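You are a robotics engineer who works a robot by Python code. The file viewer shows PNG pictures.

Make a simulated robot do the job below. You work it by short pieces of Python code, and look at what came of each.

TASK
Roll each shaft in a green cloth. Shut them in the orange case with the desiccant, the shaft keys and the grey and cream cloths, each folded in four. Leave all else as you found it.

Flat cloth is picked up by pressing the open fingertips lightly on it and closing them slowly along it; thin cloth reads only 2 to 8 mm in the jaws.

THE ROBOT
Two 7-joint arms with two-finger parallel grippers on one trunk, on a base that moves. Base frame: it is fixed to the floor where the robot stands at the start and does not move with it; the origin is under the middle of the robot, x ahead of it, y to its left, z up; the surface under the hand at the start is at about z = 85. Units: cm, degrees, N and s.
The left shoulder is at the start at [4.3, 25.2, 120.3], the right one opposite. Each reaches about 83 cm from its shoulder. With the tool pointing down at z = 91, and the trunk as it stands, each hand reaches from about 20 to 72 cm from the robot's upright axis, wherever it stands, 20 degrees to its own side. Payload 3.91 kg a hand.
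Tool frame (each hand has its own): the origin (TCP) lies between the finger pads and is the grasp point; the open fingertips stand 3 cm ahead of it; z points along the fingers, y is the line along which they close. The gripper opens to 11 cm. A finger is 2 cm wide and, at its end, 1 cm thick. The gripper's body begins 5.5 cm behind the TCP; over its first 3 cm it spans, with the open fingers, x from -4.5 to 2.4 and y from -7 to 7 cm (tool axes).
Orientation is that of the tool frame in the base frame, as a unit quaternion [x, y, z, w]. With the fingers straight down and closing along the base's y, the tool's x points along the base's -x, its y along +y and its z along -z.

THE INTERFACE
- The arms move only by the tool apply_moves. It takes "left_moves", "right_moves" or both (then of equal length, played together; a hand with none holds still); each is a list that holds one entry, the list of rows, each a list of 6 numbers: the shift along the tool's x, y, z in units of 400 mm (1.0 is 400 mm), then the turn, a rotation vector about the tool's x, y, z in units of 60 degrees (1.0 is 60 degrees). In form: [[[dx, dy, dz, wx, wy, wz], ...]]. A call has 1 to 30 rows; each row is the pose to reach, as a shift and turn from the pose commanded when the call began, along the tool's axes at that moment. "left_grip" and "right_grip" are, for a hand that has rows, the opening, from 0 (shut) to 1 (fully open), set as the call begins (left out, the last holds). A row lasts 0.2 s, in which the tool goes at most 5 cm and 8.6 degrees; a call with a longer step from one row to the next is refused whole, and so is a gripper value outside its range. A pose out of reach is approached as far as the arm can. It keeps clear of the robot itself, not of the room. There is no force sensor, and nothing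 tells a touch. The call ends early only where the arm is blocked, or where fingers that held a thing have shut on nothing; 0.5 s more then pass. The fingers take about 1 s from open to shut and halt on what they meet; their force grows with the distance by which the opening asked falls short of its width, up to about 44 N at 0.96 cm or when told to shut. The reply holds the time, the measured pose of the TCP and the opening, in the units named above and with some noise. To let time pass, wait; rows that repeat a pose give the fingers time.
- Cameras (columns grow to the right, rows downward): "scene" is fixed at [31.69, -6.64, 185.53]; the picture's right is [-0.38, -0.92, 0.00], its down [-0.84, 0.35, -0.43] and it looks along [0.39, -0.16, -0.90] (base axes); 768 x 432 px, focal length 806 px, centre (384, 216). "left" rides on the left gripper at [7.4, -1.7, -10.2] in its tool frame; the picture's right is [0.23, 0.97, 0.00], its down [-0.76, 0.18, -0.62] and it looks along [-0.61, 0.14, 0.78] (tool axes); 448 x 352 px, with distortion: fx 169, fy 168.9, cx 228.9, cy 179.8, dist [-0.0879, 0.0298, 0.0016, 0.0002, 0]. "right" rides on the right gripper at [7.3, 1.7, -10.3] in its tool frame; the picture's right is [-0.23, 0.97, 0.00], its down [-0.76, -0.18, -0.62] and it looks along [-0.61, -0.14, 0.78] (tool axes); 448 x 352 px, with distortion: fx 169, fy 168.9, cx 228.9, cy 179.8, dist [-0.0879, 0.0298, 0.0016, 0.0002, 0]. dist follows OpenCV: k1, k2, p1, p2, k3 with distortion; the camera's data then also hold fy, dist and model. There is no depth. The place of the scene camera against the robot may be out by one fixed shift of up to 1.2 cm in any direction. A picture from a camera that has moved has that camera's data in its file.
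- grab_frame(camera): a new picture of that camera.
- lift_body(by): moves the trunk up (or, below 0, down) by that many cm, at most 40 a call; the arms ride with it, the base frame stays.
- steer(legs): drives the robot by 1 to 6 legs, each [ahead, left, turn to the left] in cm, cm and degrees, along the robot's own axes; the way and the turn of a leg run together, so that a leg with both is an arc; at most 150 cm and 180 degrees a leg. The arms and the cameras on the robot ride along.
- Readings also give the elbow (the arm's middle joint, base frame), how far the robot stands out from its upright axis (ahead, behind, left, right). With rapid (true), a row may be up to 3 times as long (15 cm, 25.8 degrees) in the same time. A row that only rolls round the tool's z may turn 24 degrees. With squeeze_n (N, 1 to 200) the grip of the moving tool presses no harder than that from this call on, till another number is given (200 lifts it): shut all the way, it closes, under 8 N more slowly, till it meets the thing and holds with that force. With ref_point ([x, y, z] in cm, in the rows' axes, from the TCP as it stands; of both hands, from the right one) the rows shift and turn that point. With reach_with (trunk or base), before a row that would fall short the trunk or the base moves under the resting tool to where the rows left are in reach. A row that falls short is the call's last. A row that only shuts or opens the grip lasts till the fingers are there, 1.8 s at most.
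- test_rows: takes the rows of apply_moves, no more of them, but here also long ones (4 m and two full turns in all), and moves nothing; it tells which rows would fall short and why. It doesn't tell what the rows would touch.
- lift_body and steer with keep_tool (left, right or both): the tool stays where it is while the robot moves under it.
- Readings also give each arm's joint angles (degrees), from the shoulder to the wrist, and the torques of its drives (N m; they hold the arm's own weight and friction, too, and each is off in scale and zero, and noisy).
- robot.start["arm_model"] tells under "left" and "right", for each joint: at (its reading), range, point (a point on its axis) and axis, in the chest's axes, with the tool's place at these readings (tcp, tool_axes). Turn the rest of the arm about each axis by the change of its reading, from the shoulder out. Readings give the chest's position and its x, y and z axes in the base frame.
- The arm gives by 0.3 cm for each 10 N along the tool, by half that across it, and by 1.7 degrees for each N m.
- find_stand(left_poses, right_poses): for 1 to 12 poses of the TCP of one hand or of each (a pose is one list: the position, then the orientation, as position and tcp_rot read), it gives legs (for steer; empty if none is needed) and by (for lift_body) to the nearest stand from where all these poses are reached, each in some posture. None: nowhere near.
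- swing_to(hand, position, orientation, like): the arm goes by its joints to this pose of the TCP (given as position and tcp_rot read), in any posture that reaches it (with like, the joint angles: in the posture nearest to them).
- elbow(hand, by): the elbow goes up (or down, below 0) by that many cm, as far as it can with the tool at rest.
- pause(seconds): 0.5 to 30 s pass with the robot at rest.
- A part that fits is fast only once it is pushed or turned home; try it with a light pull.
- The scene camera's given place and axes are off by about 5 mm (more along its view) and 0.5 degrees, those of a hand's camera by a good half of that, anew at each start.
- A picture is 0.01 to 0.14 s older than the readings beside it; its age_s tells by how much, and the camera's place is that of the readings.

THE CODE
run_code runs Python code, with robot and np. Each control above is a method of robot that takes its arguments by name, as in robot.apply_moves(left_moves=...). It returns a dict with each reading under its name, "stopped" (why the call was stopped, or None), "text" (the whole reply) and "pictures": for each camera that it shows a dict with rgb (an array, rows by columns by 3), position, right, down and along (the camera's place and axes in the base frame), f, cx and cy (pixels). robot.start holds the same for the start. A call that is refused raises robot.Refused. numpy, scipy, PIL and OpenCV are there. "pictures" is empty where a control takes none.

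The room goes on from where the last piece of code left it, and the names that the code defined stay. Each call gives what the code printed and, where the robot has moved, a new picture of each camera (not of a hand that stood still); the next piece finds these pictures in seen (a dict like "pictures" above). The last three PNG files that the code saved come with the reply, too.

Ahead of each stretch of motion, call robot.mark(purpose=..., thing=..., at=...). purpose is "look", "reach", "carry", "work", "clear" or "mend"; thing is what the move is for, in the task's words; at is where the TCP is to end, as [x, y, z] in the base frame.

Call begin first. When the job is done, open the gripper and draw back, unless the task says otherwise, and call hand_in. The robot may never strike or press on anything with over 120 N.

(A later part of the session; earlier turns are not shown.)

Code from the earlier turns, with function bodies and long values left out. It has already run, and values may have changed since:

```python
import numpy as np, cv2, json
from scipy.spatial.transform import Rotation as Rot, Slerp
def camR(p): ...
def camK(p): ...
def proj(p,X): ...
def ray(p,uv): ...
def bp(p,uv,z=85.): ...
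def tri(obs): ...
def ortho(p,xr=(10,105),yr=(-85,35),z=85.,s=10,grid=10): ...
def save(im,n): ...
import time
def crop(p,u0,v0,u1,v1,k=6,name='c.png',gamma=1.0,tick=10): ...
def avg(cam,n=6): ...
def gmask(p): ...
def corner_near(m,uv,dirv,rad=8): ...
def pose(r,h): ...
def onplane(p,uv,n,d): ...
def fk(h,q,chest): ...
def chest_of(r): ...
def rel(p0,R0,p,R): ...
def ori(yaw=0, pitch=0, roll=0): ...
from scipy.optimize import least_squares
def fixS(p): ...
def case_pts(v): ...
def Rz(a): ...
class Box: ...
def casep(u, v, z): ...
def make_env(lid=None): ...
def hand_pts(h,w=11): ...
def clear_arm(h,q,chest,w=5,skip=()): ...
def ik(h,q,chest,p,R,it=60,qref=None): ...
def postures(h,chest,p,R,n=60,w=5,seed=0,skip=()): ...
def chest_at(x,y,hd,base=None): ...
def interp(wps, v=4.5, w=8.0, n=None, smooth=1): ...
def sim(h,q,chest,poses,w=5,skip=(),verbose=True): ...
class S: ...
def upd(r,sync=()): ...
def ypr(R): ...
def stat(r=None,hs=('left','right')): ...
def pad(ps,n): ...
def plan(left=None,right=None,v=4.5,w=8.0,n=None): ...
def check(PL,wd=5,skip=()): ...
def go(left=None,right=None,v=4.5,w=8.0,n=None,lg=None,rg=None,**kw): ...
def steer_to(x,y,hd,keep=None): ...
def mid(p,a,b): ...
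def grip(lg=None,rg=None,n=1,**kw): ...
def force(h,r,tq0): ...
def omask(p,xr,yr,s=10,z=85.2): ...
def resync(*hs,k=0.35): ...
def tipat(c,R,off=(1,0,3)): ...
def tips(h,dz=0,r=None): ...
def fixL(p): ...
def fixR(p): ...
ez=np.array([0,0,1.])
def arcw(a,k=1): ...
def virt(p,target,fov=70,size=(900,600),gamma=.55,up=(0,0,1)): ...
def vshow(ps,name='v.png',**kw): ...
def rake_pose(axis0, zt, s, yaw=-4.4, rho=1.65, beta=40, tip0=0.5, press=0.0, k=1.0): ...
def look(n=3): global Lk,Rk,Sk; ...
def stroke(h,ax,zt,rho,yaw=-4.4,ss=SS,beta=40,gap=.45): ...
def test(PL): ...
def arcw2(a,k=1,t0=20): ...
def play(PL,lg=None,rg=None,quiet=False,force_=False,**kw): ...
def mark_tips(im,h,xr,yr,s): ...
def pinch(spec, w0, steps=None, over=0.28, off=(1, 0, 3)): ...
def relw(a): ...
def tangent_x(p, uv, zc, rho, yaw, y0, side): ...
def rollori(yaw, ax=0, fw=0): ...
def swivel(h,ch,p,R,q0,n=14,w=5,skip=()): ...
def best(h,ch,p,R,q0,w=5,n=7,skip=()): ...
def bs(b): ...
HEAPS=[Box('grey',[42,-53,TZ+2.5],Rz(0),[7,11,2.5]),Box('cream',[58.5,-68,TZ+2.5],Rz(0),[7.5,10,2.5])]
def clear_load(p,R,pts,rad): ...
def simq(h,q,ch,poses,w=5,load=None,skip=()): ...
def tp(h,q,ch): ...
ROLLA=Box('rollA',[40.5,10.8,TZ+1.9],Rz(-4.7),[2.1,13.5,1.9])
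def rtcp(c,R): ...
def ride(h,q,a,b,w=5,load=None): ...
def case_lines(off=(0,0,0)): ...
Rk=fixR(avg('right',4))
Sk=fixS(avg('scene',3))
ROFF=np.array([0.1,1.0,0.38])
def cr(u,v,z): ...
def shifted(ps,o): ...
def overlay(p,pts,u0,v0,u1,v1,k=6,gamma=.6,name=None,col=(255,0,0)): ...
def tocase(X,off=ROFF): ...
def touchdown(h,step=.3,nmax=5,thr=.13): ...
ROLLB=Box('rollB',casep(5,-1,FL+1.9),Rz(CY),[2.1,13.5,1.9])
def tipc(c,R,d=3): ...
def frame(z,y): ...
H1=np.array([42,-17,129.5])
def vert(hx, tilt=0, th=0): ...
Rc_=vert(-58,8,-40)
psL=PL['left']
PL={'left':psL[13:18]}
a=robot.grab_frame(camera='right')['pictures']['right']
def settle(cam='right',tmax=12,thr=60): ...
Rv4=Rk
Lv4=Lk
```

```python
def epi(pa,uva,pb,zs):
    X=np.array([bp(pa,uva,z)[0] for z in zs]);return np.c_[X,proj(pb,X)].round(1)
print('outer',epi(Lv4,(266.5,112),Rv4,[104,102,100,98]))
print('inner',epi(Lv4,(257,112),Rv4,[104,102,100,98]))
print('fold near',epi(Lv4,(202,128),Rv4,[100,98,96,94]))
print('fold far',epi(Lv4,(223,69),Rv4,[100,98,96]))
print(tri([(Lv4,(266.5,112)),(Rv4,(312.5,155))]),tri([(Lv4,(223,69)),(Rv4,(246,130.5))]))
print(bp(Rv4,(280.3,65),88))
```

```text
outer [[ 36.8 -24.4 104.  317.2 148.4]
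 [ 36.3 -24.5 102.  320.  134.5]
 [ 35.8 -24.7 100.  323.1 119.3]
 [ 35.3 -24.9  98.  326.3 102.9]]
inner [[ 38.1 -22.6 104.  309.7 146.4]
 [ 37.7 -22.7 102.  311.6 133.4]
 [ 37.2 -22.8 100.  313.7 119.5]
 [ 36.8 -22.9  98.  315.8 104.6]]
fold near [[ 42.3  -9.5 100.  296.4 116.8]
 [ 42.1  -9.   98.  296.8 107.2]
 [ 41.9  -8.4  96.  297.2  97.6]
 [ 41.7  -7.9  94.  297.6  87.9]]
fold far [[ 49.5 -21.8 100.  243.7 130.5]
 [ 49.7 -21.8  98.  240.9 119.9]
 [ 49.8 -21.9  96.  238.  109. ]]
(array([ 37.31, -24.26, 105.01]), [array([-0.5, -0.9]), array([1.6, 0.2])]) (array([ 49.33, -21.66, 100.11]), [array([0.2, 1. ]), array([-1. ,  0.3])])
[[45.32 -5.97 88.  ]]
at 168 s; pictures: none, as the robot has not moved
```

```python
C1=np.array([37.3,-24.3,105.0]);Rq=ori(78,70);zq=Rq.apply([0,0,1])
robot.mark(purpose='reach',thing='grey cloth',at=tipc(C1+zq*2,Rq).tolist())
PL=plan(right=[(tipc(C1+[0.2,1.0,1.1]-zq*4.5,Rq),Rq)],v=3);check(PL,3);r=play(PL,rg=3);resync('right');look(2);Rv5=Rk;Lv5=Lk
save(np.hstack([virt(Rk,C1,40,(800,900),.55)['rgb'],cv2.resize(crop(Lk,220,70,310,160,10,'tmp.png',.8,5),(900,900))]),'a.png')
overlay(Rk,[C1],180,70,290,190,8,.55,'b.png')
```

```text
right q [ 46.  40. -21. 130.  86. -61. -22.] elbow [ 15. -67.  98.] worst (2.1, 'upper', 'wall', 0) err 0.0
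t 169.6 stopped None base [-5.84, -22.56, 3.4] out [55.0, 28.0, 36.0, 54.0]
  right [ 36.04 -30.28 108.62] dev [ 0.01 -0.09 -0.05] [-0.2  0.  -0.2] w 3.04 elb [15.3, -67.1, 98.18] q [46, 40, -22, 130, 86, -61, -21] (5.7, 'upper', 'wall')
at 170 s; pictures: scene, right, tmp.png, a.png, b.png
```

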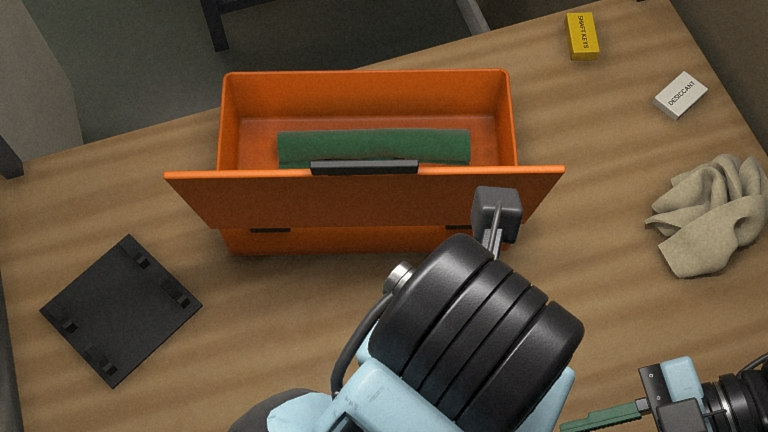

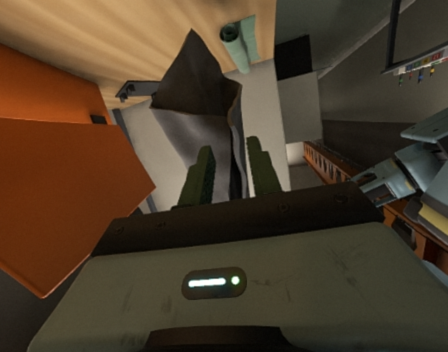

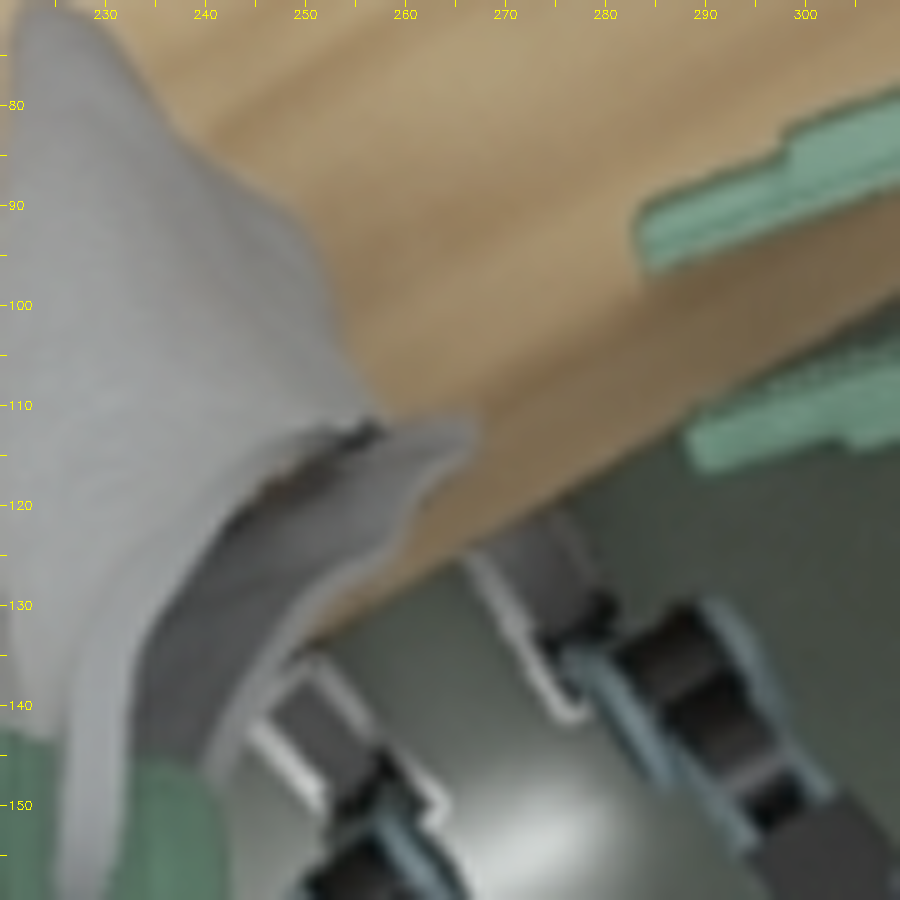

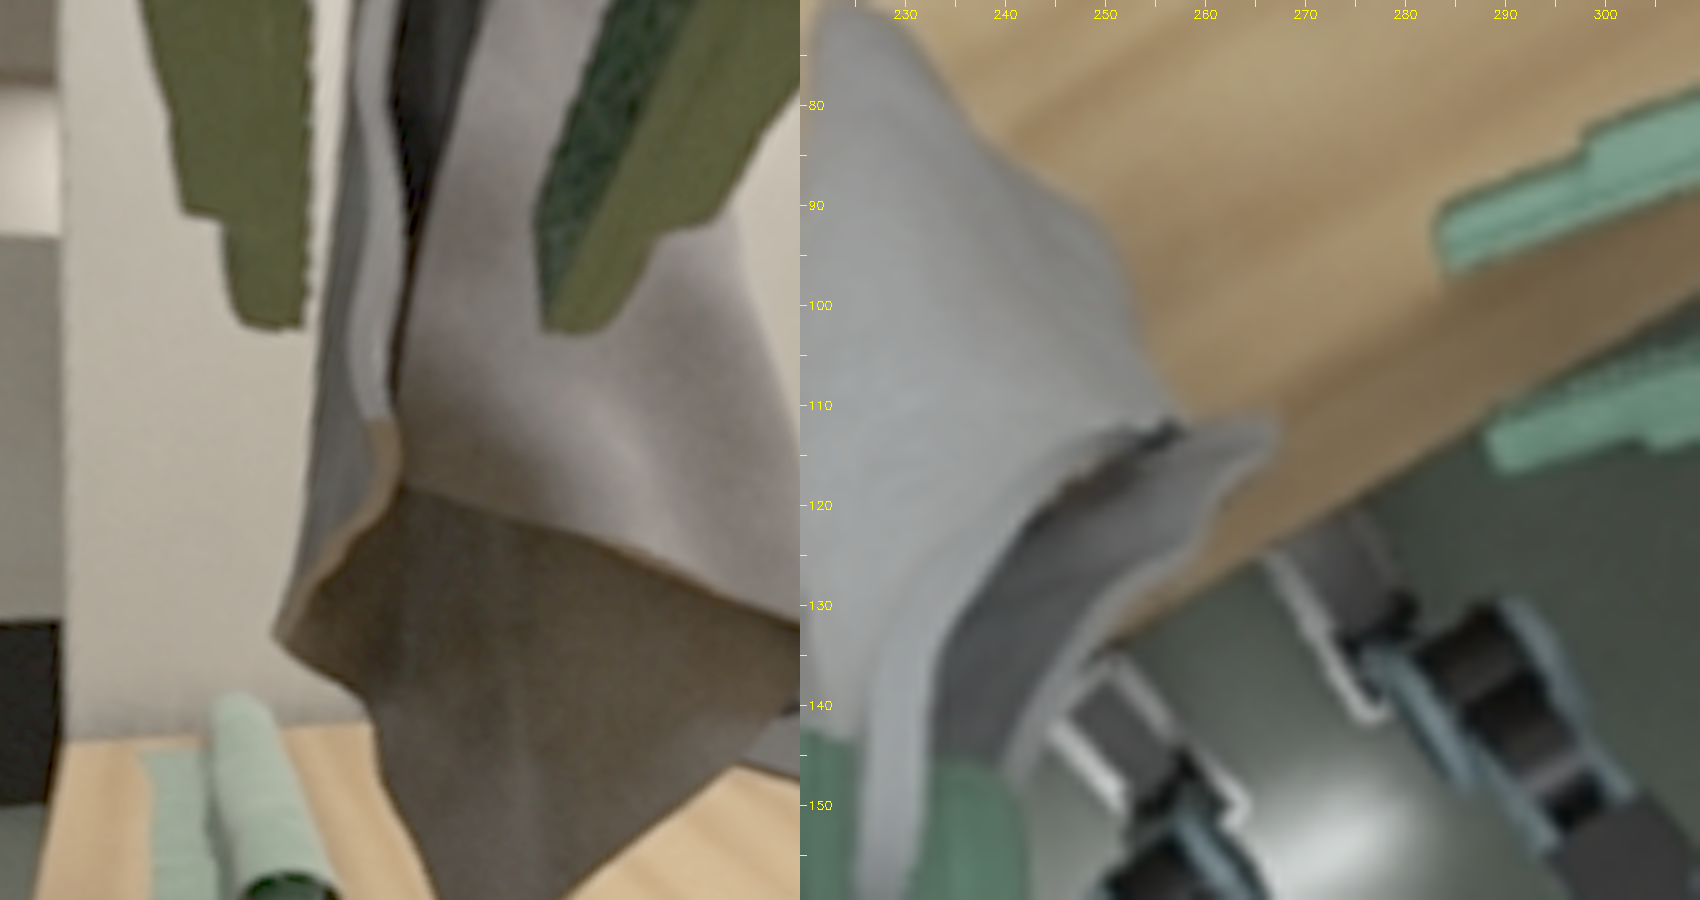

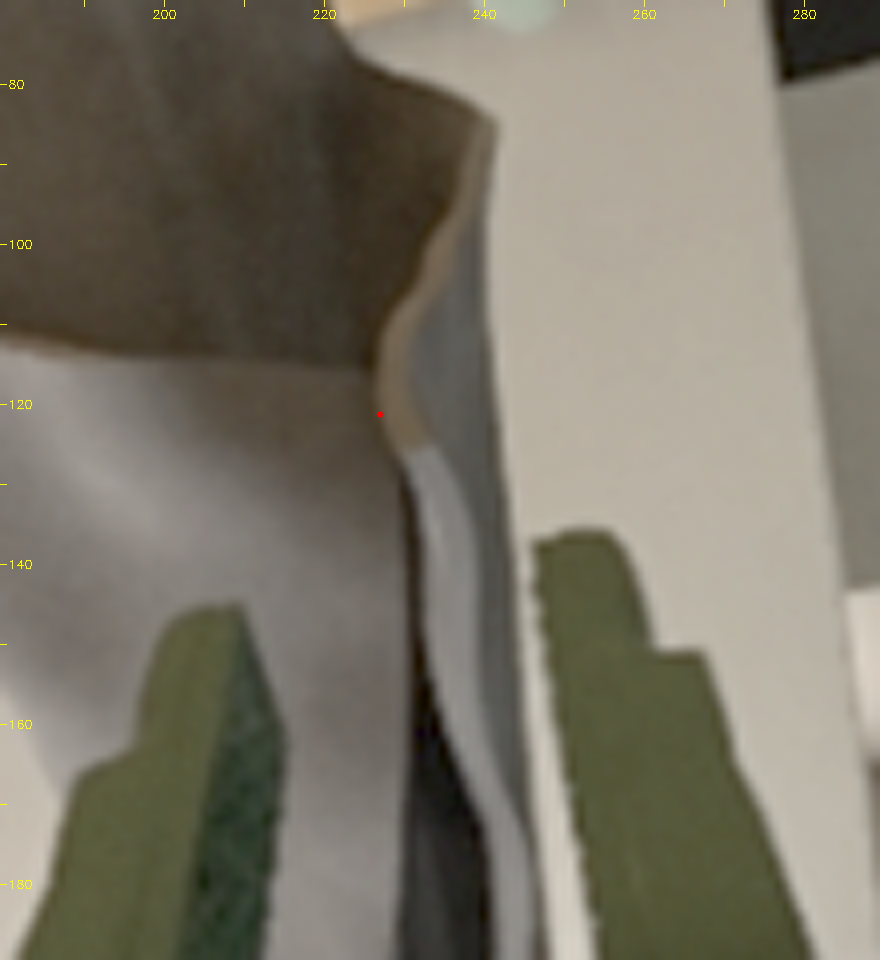

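```python
p,R=S.cmd['right']
tp_=p+R.apply([[-1,-2.1,3],[-1,2.1,3],[1,-2.1,3],[1,2.1,3]]);print(tp_,proj(Lv5,tp_))
def shiftcam(p,o): q=dict(p);q['position']=np.array(p['position'])+o;return q
seenuv=np.array([(283.5,93),(288.7,113.5)])
f=least_squares(lambda o:np.r_[(proj(shiftcam(Lv5,np.r_[o,.35]),tp_[:2])-seenuv).ravel()],[0,0]);print(f.x,f.fun)
LO=np.r_[f.x,.35];Lc_=shiftcam(Lv5,LO)
print('outer',tri([(Lc_,(267,113)),(Rv5,(231.5,125.5))]),tri([(Rv4,(312.5,155)),(Rv5,(231.5,125.5))]))
print('inner',tri([(Lc_,(257.5,112)),(Rv5,(226.5,115.5))]))
```

```text
[[ 38.75 -27.63 108.53]
 [ 34.65 -26.75 108.53]
 [ 38.61 -28.3  106.65]
 [ 34.5  -27.42 106.65]] [[280.85  96.68]
 [286.84 117.23]
 [281.45  94.55]
 [287.16 114.29]]
[-0.25  0.77] [-0.33 -0.09  0.35  0.11]
outer (array([ 36.89, -23.51, 105.57]), [array([-0.4, -1.2]), array([2.4, 0. ])]) (array([ 37.74, -21.87, 105.57]), [array([ 0.7, -0.5]), array([-0.9,  0.7])])
inner (array([ 37.85, -21.97, 104.3 ]), [array([-0.1, -0.4]), array([ 0.8, -0. ])])
at 170 s; pictures: none, as the robot has not moved
```

```python
C1=np.array([37.05,-23.45,105.55]);Rq=ori(70,70);zq=Rq.apply([0,0,1]);xq=Rq.apply([1,0,0])
G2=C1+zq*1.85-xq*1.0+Rq.apply([0,1,0])*0.1
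r=go(right=[(tipc(G2-zq*2.2,Rq),Rq),(tipc(G2,Rq),Rq)],v=1.3,rg=2.4);look(1);Ra1=Rk;La1=Lk
r=grip(rg=0);look(2)
save(np.hstack([crop(Ra1,170,90,290,210,6,'tmp.png',.55),crop(Rk,170,90,290,210,6,'tmp.png',.55)]),'a.png')
save(np.hstack([crop(La1,220,70,310,160,8,'tmp.png',.8),crop(Lk,220,70,310,160,8,'tmp.png',.8)]),'b.png')
```

```text
t 171.9 stopped None base [-5.84, -22.56, 3.4] out [55.0, 28.0, 36.0, 49.0]
  right [ 36.76 -24.13 106.84] dev [ 0.06 -0.02 -0.04] [0.  0.  0.2] w 2.43 elb [17.02, -62.09, 95.59] q [48, 31, -31, 131, 62, -59, -7] (6.4, 'upper', 'table')
t 172.5 stopped None base [-5.84, -22.56, 3.4] out [55.0, 28.0, 36.0, 49.0]
  right [ 36.77 -24.14 106.83] dev [ 0.07 -0.03 -0.05] [ 0. -0.  0.] w 0.26 elb [17.02, -62.09, 95.59] q [48, 31, -31, 131, 62, -59, -7] (6.4, 'upper', 'table')
at 173 s; pictures: scene, right, a.png, tmp.png, b.png
```

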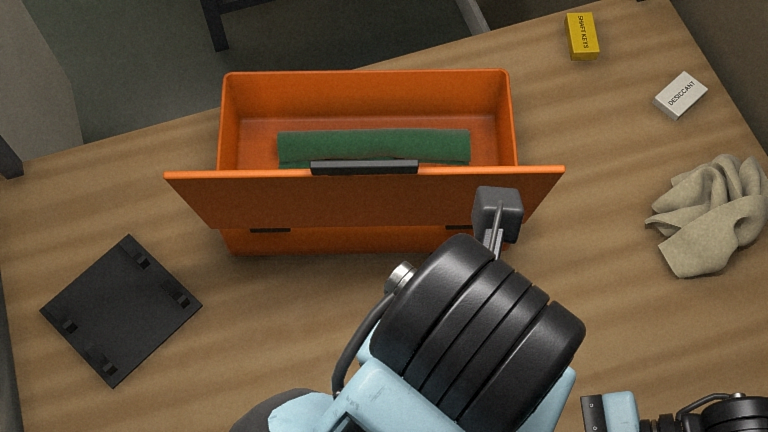

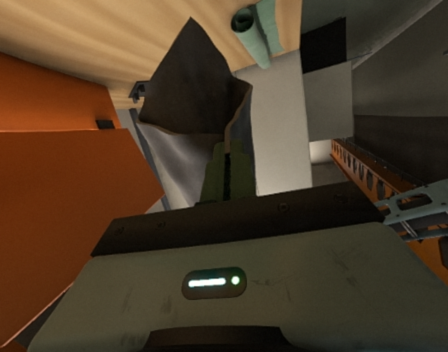

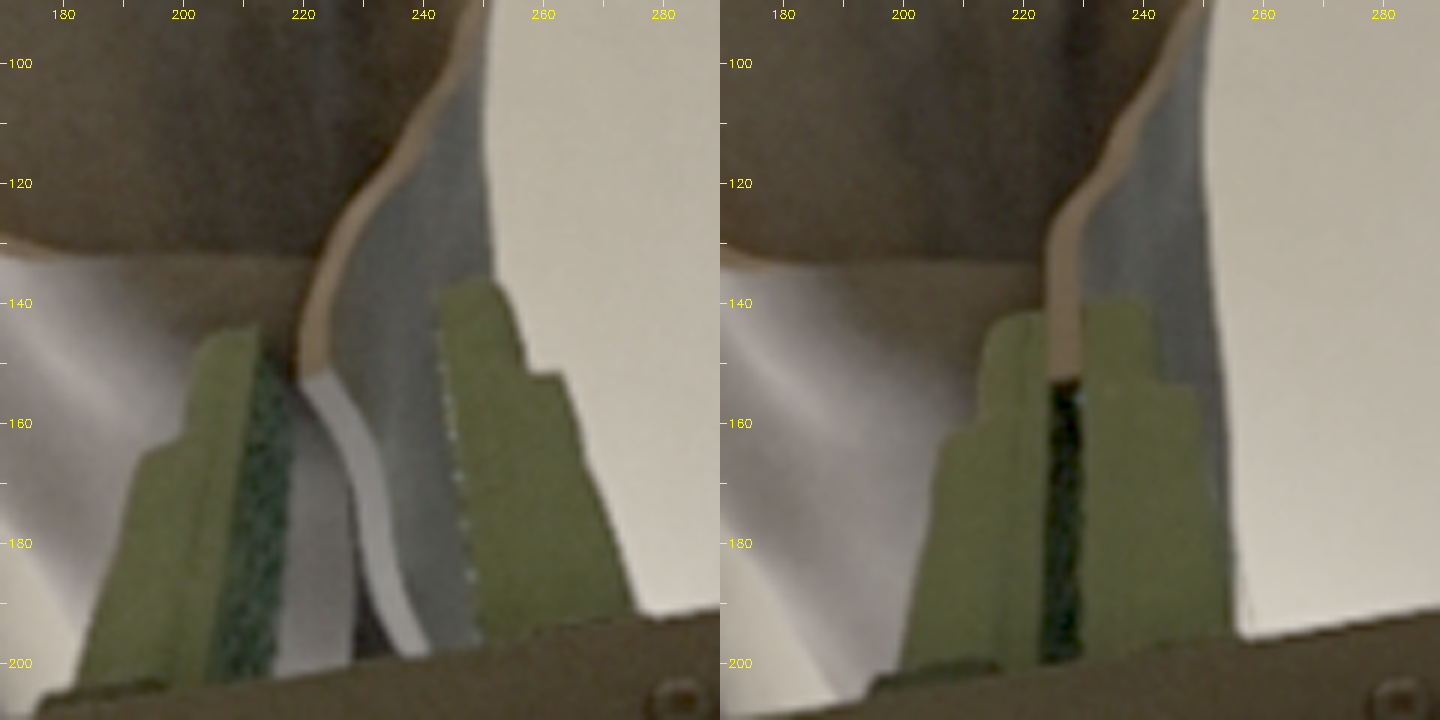

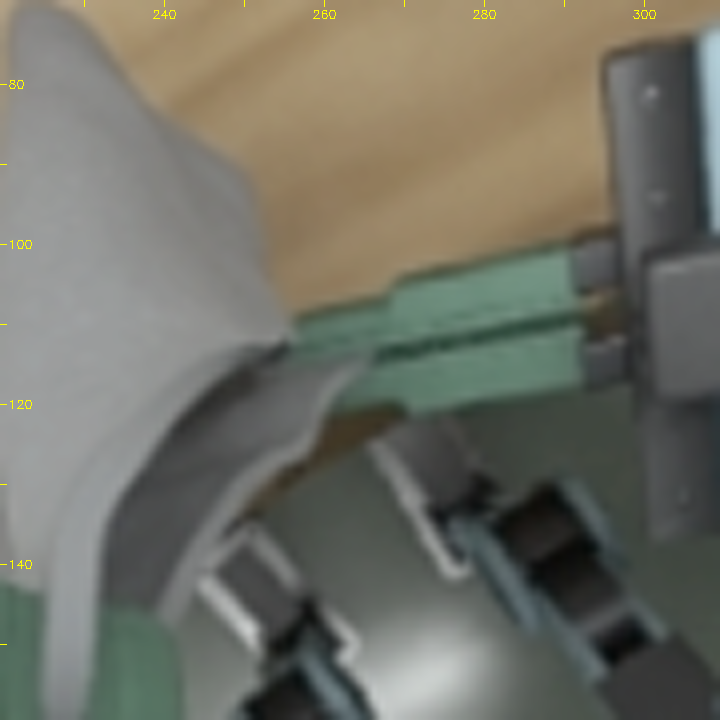

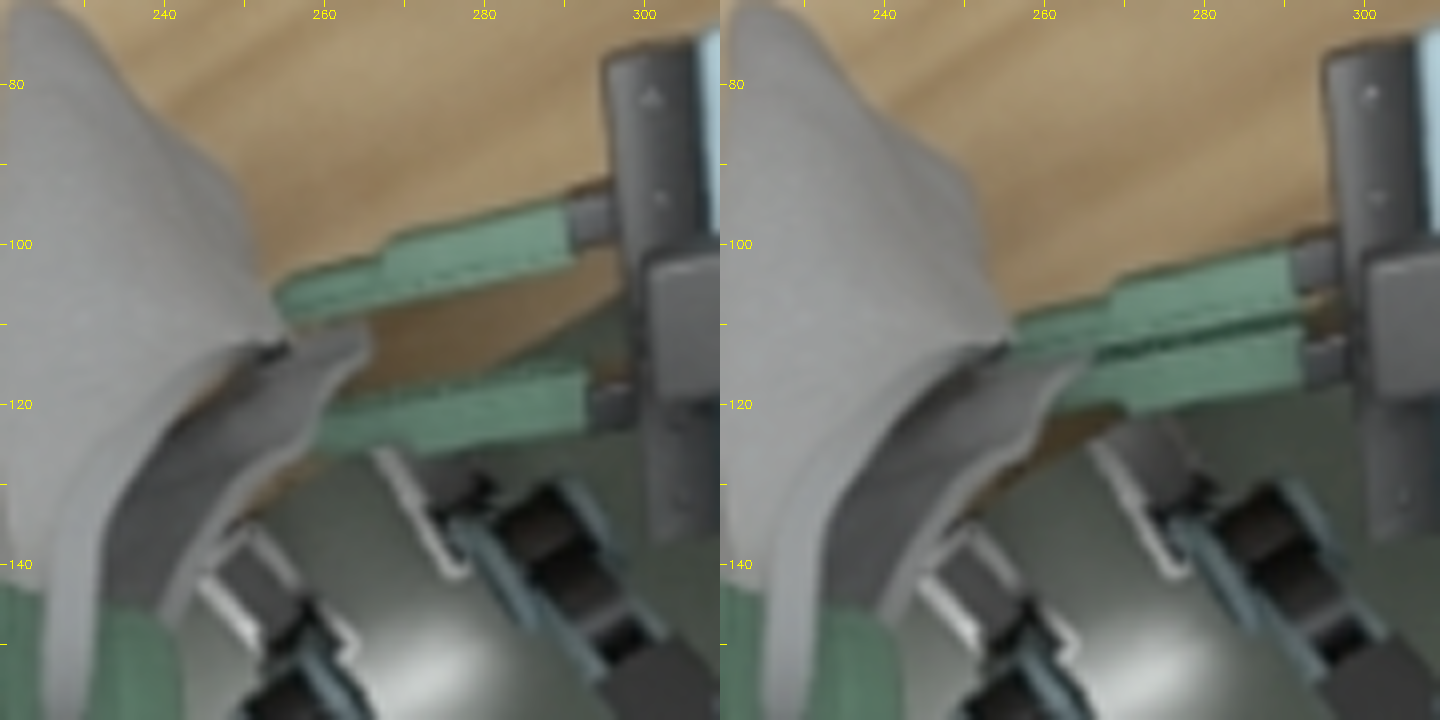

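```python
TY=-3.75;tx=Rz(TY).apply([1,0,0]);ty=Rz(TY).apply([0,1,0]);TZc={'left':85.2,'right':85.55}
HOFF={'left':np.zeros(3),'right':np.array([0.1,0.8,0.35])}
E0=np.array([28.3,-24,85.2])
def tab(h,s,t,z): return E0+tx*s+ty*t+ez*z+HOFF[h]
def hold_ori(h,phi,inward):
    sg=1 if h=='right' else -1
    return Rz(TY)*Rot.from_euler('y',-phi,degrees=True)*ori(90*sg,inward)
COR={'left':np.array([.66,0,.93]),'right':np.array([1.0,0,1.25])};INW={'left':32,'right':10};HW=13.6
def hp(h,s,z,phi,hw=None,t0=0):
    R=hold_ori(h,phi,INW[h]);hw=HW if hw is None else hw
    return tab(h,s,t0+(hw if h=='left' else -hw),z)-R.apply(COR[h]),R
def both(L,**k): return {h:[hp(h,*a,**k) for a in L] for h in('left','right')}
def cdist(PL): return np.array([np.linalg.norm((a[0]+a[1].apply(COR['left']))-(b[0]+b[1].apply(COR['right'])-HOFF['right'])) for a,b in zip(PL['left'],PL['right'])]).round(1)
ENV=make_env()+[ROLLA,ROLLB]+HEAPS[1:]
W=both([(7,32,0)]);PL=plan(**W,v=3,w=8.3);print(cdist(PL));ch=chest_of(S.r)
qs={h:sim(h,S.r[h+'_joint angles'],ch,PL[h],1) for h in PL};test(PL)
M2=(-13,-22.5,0);ch2=chest_at(*M2)
for h in qs: ride(h,qs[h],S.r['robot x, y, heading'],M2,1)
seq=[(-3,28,0),(-3,17,0),(4,13,0),(14,10.5,0),(21,9,0),(17,11,10),(11,11.5,30),(4,8,55),(0,4,70),(-2.5,1.8,76)]
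for h in qs:
    q=qs[h];prev=tp(h,q,ch2)
    for a in (seq[:2],seq[2:5],seq[5:]):
        wp=[prev]+[hp(h,*b) for b in a];q=sim(h,q,ch2,interp(wp,2.5),1);prev=wp[-1]
```

```text
[26.7 25.7 24.8 24.  23.3 22.7 22.4 22.2 22.1 22.2 22.5 23.  23.6 24.3 25.2 26.1 27.2]
left q [131.  43. -93. 108. 126. -69. -33.] elbow [ 20.  25. 130.] worst (6.2, 'upper', 'cab', 15) err 0.0
right q [ 104.   38.  -50.  116.  104. -115.   -2.] elbow [ 29. -64. 119.] worst (6.6, 'upper', 'table', 0) err 0.0
every row is in reach
   ride left (6.5, 'upper', 'cab') [ 29.6 -13.6 118.5] [ 16.  23. 130.]
   ride right (6.9, 'upper', 'wall') [ 26.5 -39.  119.1] [ 19. -66. 120.]
left q [ 120.   52. -104.  123.  108.  -53.  -30.] elbow [ 14.  27. 124.] worst (11.4, 'upper', 'cab', 0) err 0.0
left q [104.  20. -97.  51. 122. -67. -72.] elbow [ 23.  11. 117.] worst (9.5, 'upper', 'cab', 4) err 0.0
left q [ 52.  56. -89. 125. -56. -40.  20.] elbow [  3.  28. 102.] worst (5.5, 'cam', 'table', 9) err 0.0
right q [  86.   39.  -59.  127.   86. -103.   -5.] elbow [ 17. -67. 111.] worst (6.1, 'upper', 'wall', 6) err 0.0
right q [ 91.  21. -65.  63.  74. -91. -49.] elbow [ 22. -57. 112.] worst (5.3, 'wrist', 'lid', 10) err 0.0
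right q [ 52.  43. -97. 129. -48. -85.   7.] elbow [  5. -68.  98.] worst (3.4, 'upper', 'wall', 8) err 0.0
at 173 s; pictures: scene
```

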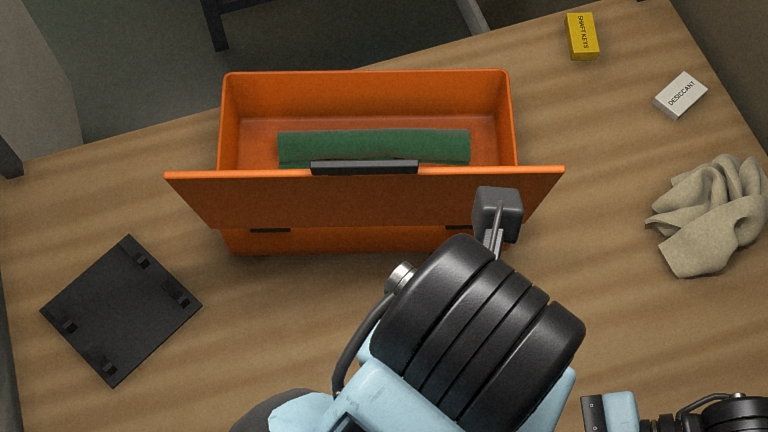

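```python
import time, inspect
stat()
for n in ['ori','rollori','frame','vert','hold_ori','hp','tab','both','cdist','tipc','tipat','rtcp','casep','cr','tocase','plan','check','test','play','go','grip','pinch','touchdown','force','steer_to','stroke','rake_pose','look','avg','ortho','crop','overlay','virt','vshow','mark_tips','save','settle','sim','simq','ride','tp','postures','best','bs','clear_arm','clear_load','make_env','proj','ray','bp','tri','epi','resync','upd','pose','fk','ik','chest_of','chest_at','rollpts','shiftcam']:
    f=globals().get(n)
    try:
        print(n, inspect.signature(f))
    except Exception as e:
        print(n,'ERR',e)
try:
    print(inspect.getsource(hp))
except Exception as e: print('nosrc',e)
print(type(PL), PL.keys() if hasattr(PL,'keys') else len(PL))
print(COR,INW,HW,tx,ty,ROFF,HOFF)
```

```text
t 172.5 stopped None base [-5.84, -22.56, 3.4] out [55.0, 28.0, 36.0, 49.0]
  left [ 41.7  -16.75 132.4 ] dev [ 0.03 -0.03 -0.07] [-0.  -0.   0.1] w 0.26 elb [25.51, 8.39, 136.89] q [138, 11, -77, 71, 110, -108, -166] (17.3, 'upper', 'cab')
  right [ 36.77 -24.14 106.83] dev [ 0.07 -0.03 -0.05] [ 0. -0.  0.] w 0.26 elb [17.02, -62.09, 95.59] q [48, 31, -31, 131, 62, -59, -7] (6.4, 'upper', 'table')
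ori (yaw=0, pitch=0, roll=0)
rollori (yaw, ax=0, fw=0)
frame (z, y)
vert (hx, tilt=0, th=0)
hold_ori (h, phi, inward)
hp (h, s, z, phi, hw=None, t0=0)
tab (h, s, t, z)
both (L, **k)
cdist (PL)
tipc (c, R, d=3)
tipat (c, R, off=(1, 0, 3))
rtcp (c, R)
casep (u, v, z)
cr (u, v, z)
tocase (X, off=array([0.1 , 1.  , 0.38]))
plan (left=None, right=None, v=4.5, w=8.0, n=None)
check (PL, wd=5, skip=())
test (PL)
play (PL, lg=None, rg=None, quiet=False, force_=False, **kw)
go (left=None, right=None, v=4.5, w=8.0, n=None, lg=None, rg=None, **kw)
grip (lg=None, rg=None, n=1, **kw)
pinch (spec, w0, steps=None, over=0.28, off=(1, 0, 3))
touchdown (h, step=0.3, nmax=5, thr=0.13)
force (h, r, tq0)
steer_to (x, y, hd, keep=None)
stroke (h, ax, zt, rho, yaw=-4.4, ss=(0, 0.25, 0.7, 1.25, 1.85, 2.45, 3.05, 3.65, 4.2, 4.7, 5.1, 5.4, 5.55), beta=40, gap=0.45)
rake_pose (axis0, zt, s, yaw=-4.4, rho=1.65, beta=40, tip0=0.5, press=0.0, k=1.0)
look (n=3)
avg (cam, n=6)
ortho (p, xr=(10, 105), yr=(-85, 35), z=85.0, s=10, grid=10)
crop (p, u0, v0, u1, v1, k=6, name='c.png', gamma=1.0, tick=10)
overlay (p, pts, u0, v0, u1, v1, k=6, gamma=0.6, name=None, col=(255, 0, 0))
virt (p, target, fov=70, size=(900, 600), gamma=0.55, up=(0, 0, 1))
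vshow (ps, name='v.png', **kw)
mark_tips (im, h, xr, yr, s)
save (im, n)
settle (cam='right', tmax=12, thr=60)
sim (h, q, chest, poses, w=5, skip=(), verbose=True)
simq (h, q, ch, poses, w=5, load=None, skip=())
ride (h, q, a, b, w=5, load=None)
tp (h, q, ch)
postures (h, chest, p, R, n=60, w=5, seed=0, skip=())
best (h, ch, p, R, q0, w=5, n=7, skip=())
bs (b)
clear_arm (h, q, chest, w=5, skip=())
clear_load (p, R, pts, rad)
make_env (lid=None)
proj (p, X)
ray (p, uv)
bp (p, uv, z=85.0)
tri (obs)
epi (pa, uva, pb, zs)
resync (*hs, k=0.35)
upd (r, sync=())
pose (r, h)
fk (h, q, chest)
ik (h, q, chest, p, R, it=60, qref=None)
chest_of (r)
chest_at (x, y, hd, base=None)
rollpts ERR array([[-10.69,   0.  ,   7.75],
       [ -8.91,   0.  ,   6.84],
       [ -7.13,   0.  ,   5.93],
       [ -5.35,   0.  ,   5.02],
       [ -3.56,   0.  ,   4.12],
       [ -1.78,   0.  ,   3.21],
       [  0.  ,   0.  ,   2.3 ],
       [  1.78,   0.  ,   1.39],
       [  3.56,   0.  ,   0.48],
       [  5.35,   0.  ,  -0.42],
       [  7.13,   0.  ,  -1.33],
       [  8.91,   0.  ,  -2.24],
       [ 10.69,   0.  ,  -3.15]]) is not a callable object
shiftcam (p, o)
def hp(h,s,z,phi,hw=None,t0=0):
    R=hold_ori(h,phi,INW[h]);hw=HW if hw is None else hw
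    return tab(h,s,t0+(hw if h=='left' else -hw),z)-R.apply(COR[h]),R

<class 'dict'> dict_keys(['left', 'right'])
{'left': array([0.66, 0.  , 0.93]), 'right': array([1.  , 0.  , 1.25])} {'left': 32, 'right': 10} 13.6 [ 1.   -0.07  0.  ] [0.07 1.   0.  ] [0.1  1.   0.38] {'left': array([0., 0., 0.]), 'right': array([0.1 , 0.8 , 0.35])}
at 173 s; pictures: none, as the robot has not moved
```

```python
look(3)
save(np.hstack([Lk['rgb'],Rk['rgb']]),'a.png');save(Sk['rgb'],'b.png')
```

```text
at 173 s; pictures: a.png, b.png
```

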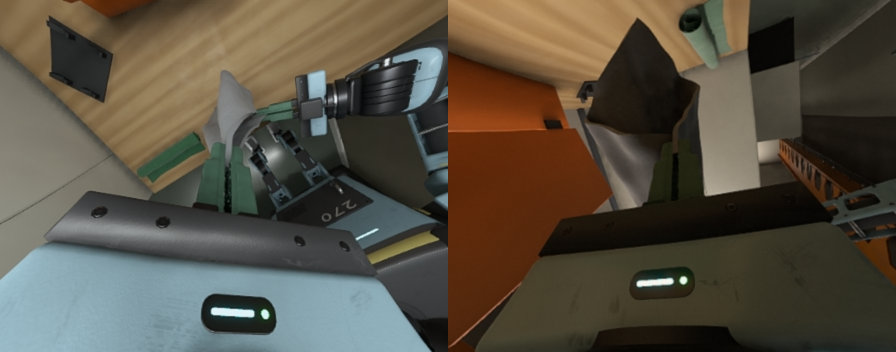

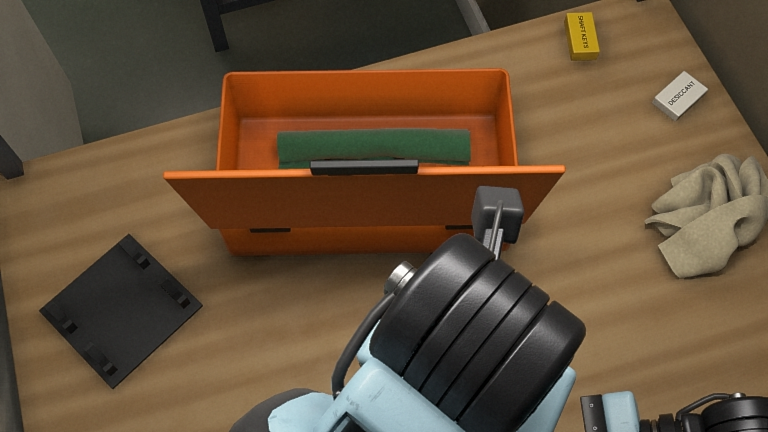

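```python
print(len(PL['left']),cdist(PL)); print(E0,TY)
print([ (h,PL[h][-1][0].round(1)) for h in PL])
check(PL,0.3)
robot.mark(purpose='work',thing='grey cloth',at=[float(x) for x in PL['right'][-1][0]])
play(PL)
look(3)
c=tab('left',7,0,18)
vshow([(Lk,c),(Rk,c)],'v.png',fov=100,size=(800,500))
```

```text
17 [26.7 25.7 24.8 24.  23.3 22.7 22.4 22.2 22.1 22.2 22.5 23.  23.6 24.3 25.2 26.1 27.2]
[ 28.3 -24.   85.2] -3.75
[('left', array([ 36.2, -11. , 118.3])), ('right', array([ 34.5, -36.5, 119. ]))]
left q [131.  43. -93. 108. 126. -69. -33.] elbow [ 20.  25. 130.] worst (6.2, 'upper', 'cab', 15) err 0.0
right q [ 104.   38.  -50.  116.  104. -115.   -2.] elbow [ 29. -64. 119.] worst (6.6, 'upper', 'table', 0) err 0.0
t 176.7 stopped None base [-5.84, -22.56, 3.4] out [49.0, 28.0, 52.0, 52.0]
  left [ 36.18 -10.93 118.39] dev [0.01 0.02 0.05] [-0.  -0.1 -0. ] w 0.26 elb [20.41, 24.8, 130.21] q [132, 43, -93, 108, 126, -69, -33] (6.4, 'upper', 'cab')
  right [ 34.63 -36.5  118.99] dev [ 0.08 -0.04  0.04] [0.2 0.2 0. ] w 0.26 elb [28.44, -64.71, 120.3] q [106, 39, -52, 115, 105, -113, -3] (9.0, 'upper', 'wall')
at 177 s; pictures: scene, right, left, v.png
```

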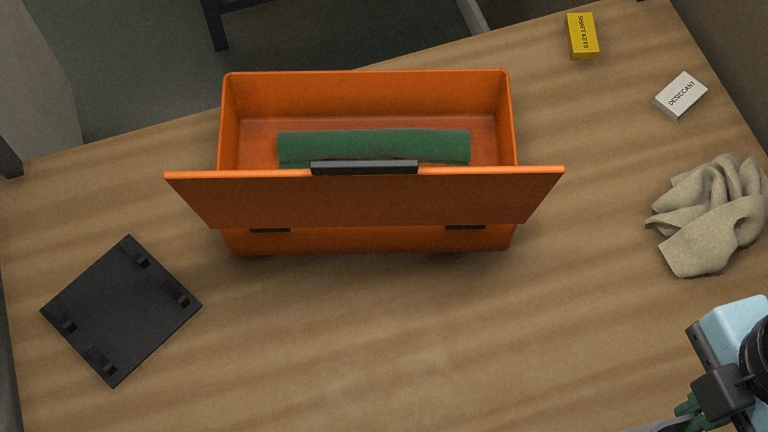

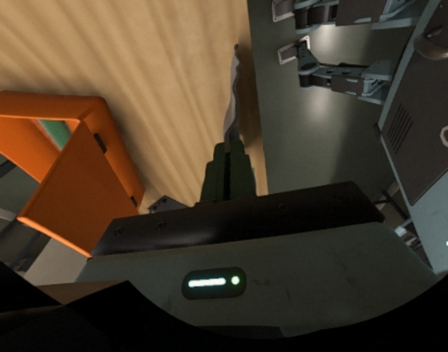

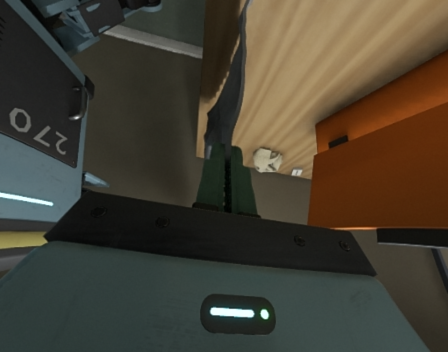

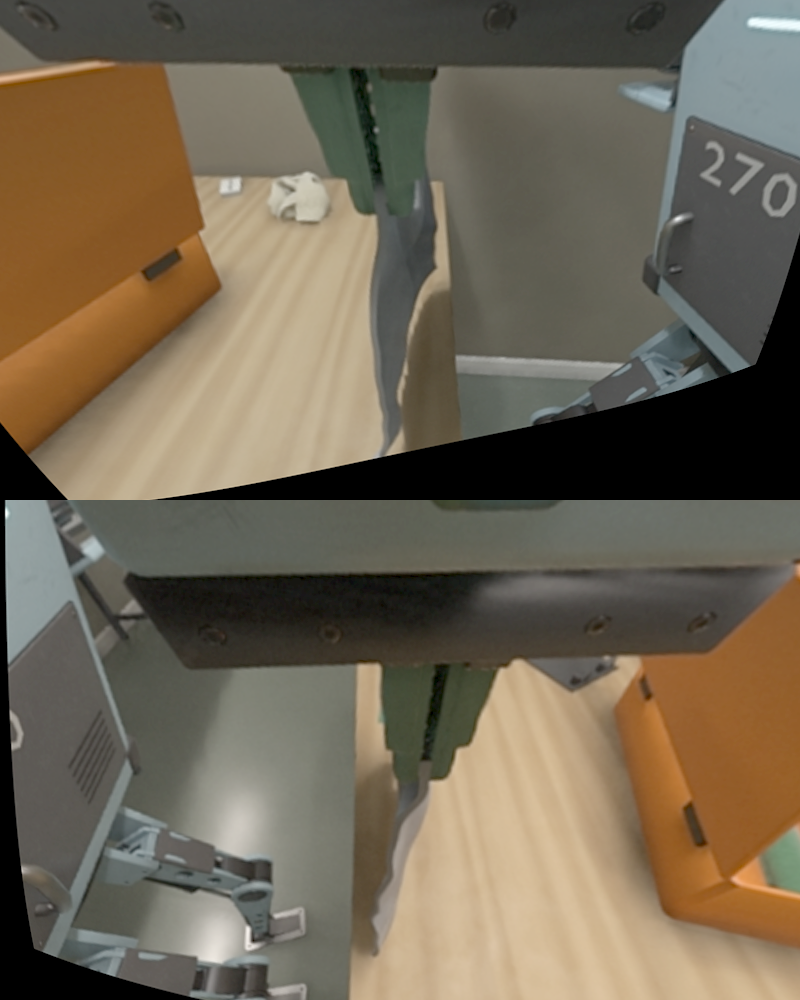

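```python
robot.mark(purpose='work',thing='grey cloth',at=[float(x) for x in hp('right',0,32,0)[0]])
steer_to(-13,-22.5,0)
seq1=[(-3,28,0),(-3,17,0),(4,13,0),(14,10.5,0),(19.5,9,0)]
PL=plan(**both(seq1),v=3.5);print(len(PL['left']),cdist(PL));check(PL,.3);test(PL)
for h in PL: print(h,Rz(-TY).apply(S.cmd[h][0]+S.cmd[h][1].apply(COR[h])-E0-HOFF[h]).round(1))
```

```text
t 178.4 stopped None base [-12.53, -22.14, 0.0] out [49.0, 28.0, 52.0, 52.0]
  left [ 29.65 -13.38 118.27] dev [0. 0. 0.] [0. 0. 0.] w 0.26 elb [15.9, 23.28, 130.2] q [132, 43, -93, 108, 126, -69, -33] (10.9, 'upper', 'cab')
  right [ 26.69 -38.77 118.89] dev [0. 0. 0.] [0. 0. 0.] w 0.26 elb [18.71, -66.5, 120.3] q [106, 39, -52, 115, 105, -113, -3] (6.5, 'upper', 'wall')
12 [27.  27.2 27.2 27.2 27.2 27.2 27.2 27.2 27.2 27.2 27.2 27.2]
left q [105.  23. -99.  59. 122. -64. -68.] elbow [ 23.  13. 117.] worst (9.2, 'upper', 'cab', 7) err 0.0
right q [ 91.  24. -67.  69.  76. -91. -45.] elbow [ 22. -58. 112.] worst (5.8, 'upper', 'wall', 4) err 0.0
every row is in reach
left [ 0.7 10.8 31.9]
right [ -0.7 -16.4  31.9]
at 179 s; pictures: scene, right, left
```

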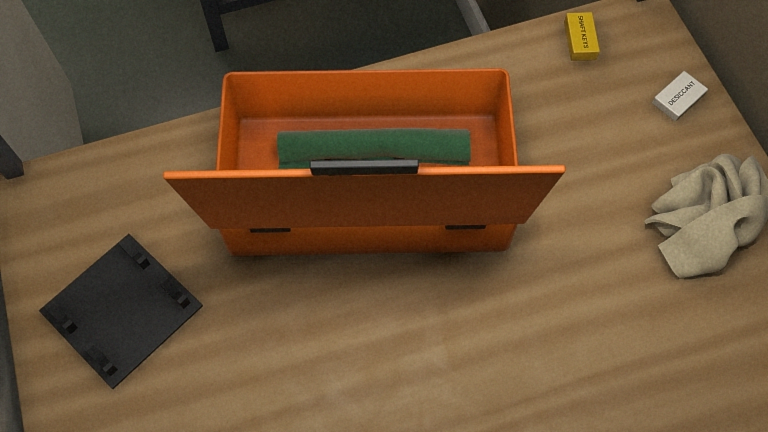

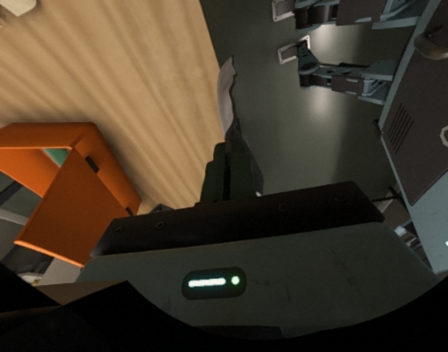

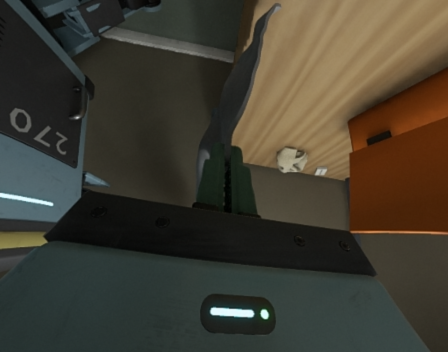

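```python
seq1=[(-3.5,31,0),(-5,27,0),(-3.5,18,0),(4,13,0),(14,10.5,0),(19,9,0)]
PL=plan(**both(seq1),v=2.6);print(len(PL['left']),cdist(PL));check(PL,.3)
robot.mark(purpose='work',thing='grey cloth',at=[float(x) for x in PL['right'][-1][0]])
play(PL)
look(3)
c=tab('left',8,0,2)
vshow([(Lk,c),(Rk,c)],'v.png',fov=100,size=(800,500))
```

```text
17 [26.9 27.2 27.2 27.2 27.2 27.2 27.2 27.2 27.2 27.2 27.2 27.2 27.2 27.2 27.2 27.2 27.2]
left q [105.  24. -99.  61. 122. -63. -67.] elbow [ 23.  14. 117.] worst (9.2, 'upper', 'cab', 11) err 0.0
right q [ 91.  25. -67.  71.  76. -91. -44.] elbow [ 22. -59. 111.] worst (5.8, 'upper', 'wall', 6) err 0.0
t 182.4 stopped None base [-12.55, -22.14, 0.0] out [67.0, 28.0, 44.0, 45.0]
  left [ 48.07 -11.8   95.38] dev [-0.07 -0.06  0.04] [-0.2  0.2 -0.2] w 0.26 elb [22.69, 13.91, 116.97] q [104, 24, -97, 61, 120, -64, -67] (10.2, 'cam', 'rollA')
  right [ 46.42 -37.23  96.05] dev [-0.1   0.02  0.1 ] [-0.2 -0.1  0. ] w 0.26 elb [21.8, -59.4, 113.61] q [96, 26, -76, 71, 82, -86, -43] (7.3, 'wrist', 'lid')
at 183 s; pictures: scene, right, left, v.png
```

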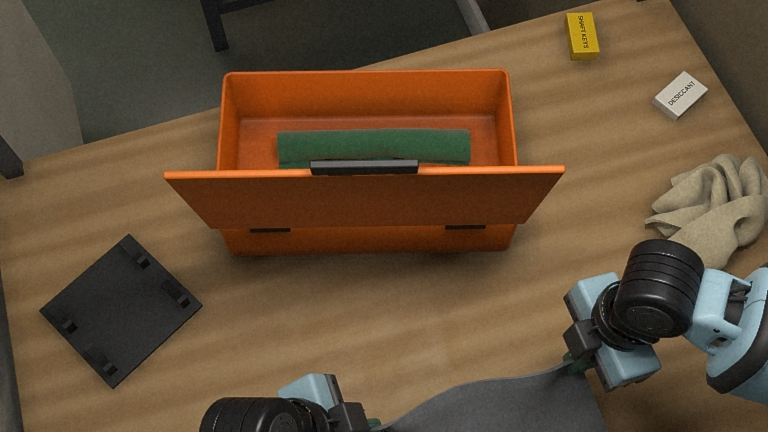

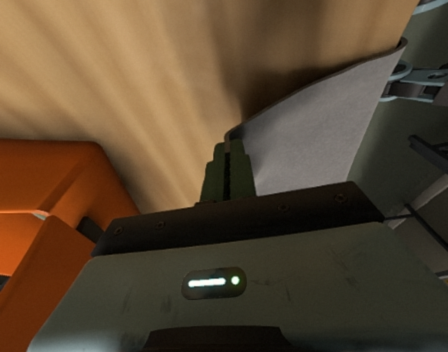

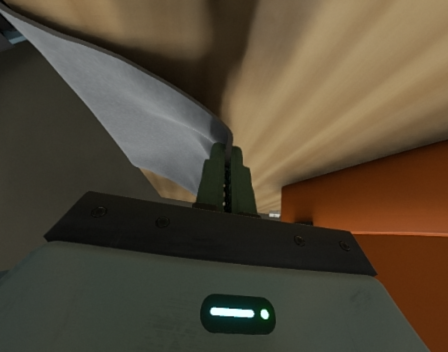

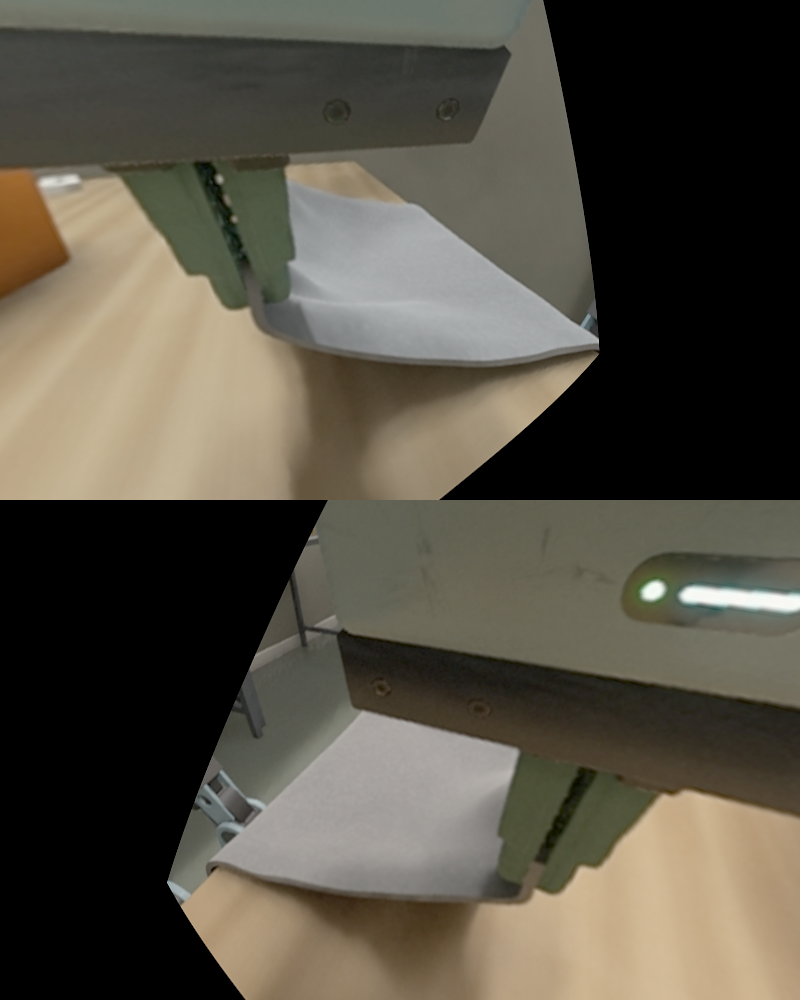

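```python
look(6)
def side_ortho(p,t,sr=(-10,25),zr=(-10,14),k=25,gamma=.6,h='left'):
    ss=np.arange(sr[0],sr[1],1/k);zs=np.arange(zr[1],zr[0],-1/k);SS,ZZ=np.meshgrid(ss,zs)
    P=E0+np.outer(SS.ravel(),tx)+ty*t+np.outer(ZZ.ravel(),ez)
    uv=proj(p,P).astype(np.float32);d=P-np.array(p['position']);uv[(d@np.array(p['along']))/np.linalg.norm(d,axis=1)<.35]=-1e4
    im=cv2.remap(np.ascontiguousarray(p['rgb']),uv[:,0].reshape(SS.shape),uv[:,1].reshape(SS.shape),cv2.INTER_CUBIC)
    im=(np.clip(im/255.,0,1)**gamma*255).astype(np.uint8);ov=im.copy()
    for s in range(int(np.ceil(sr[0]/2)*2),sr[1]+1,2):
        c=int((s-sr[0])*k);cv2.line(ov,(c,0),(c,im.shape[0]),(255,255,0) if s==0 else (255,255,255),1)
    for z in range(int(np.ceil(zr[0]/2)*2),zr[1]+1,2):
        r=int((zr[1]-z)*k);cv2.line(ov,(0,r),(im.shape[1],r),(255,255,0) if z==0 else (255,255,255),1)
    im=cv2.addWeighted(im,.75,ov,.25,0)
    for s in range(int(np.ceil(sr[0]/2)*2),sr[1]+1,2): cv2.putText(im,str(s),(int((s-sr[0])*k)+2,12),0,.4,(0,255,255),1)
    for z in range(int(np.ceil(zr[0]/2)*2),zr[1]+1,2): cv2.putText(im,str(z),(2,int((zr[1]-z)*k)-2),0,.4,(255,255,0),1)
    return im
save(np.vstack([side_ortho(Rk,-14),side_ortho(Lk,14)]),'a.png')
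save(np.hstack([cv2.resize(Rk['rgb'][0:140,320:448],None,fx=5,fy=5,interpolation=cv2.INTER_CUBIC),cv2.resize(Lk['rgb'][0:140,0:128],None,fx=5,fy=5,interpolation=cv2.INTER_CUBIC)]),'b.png')
print(Rz(-TY).apply(np.array(Rk['position'])-E0),Rz(-TY).apply(np.array(Lk['position'])-E0))
```

```text
[ 17.3  -20.97  19.87] [17.6  25.37 14.73]
at 185 s; pictures: a.png, b.png
```

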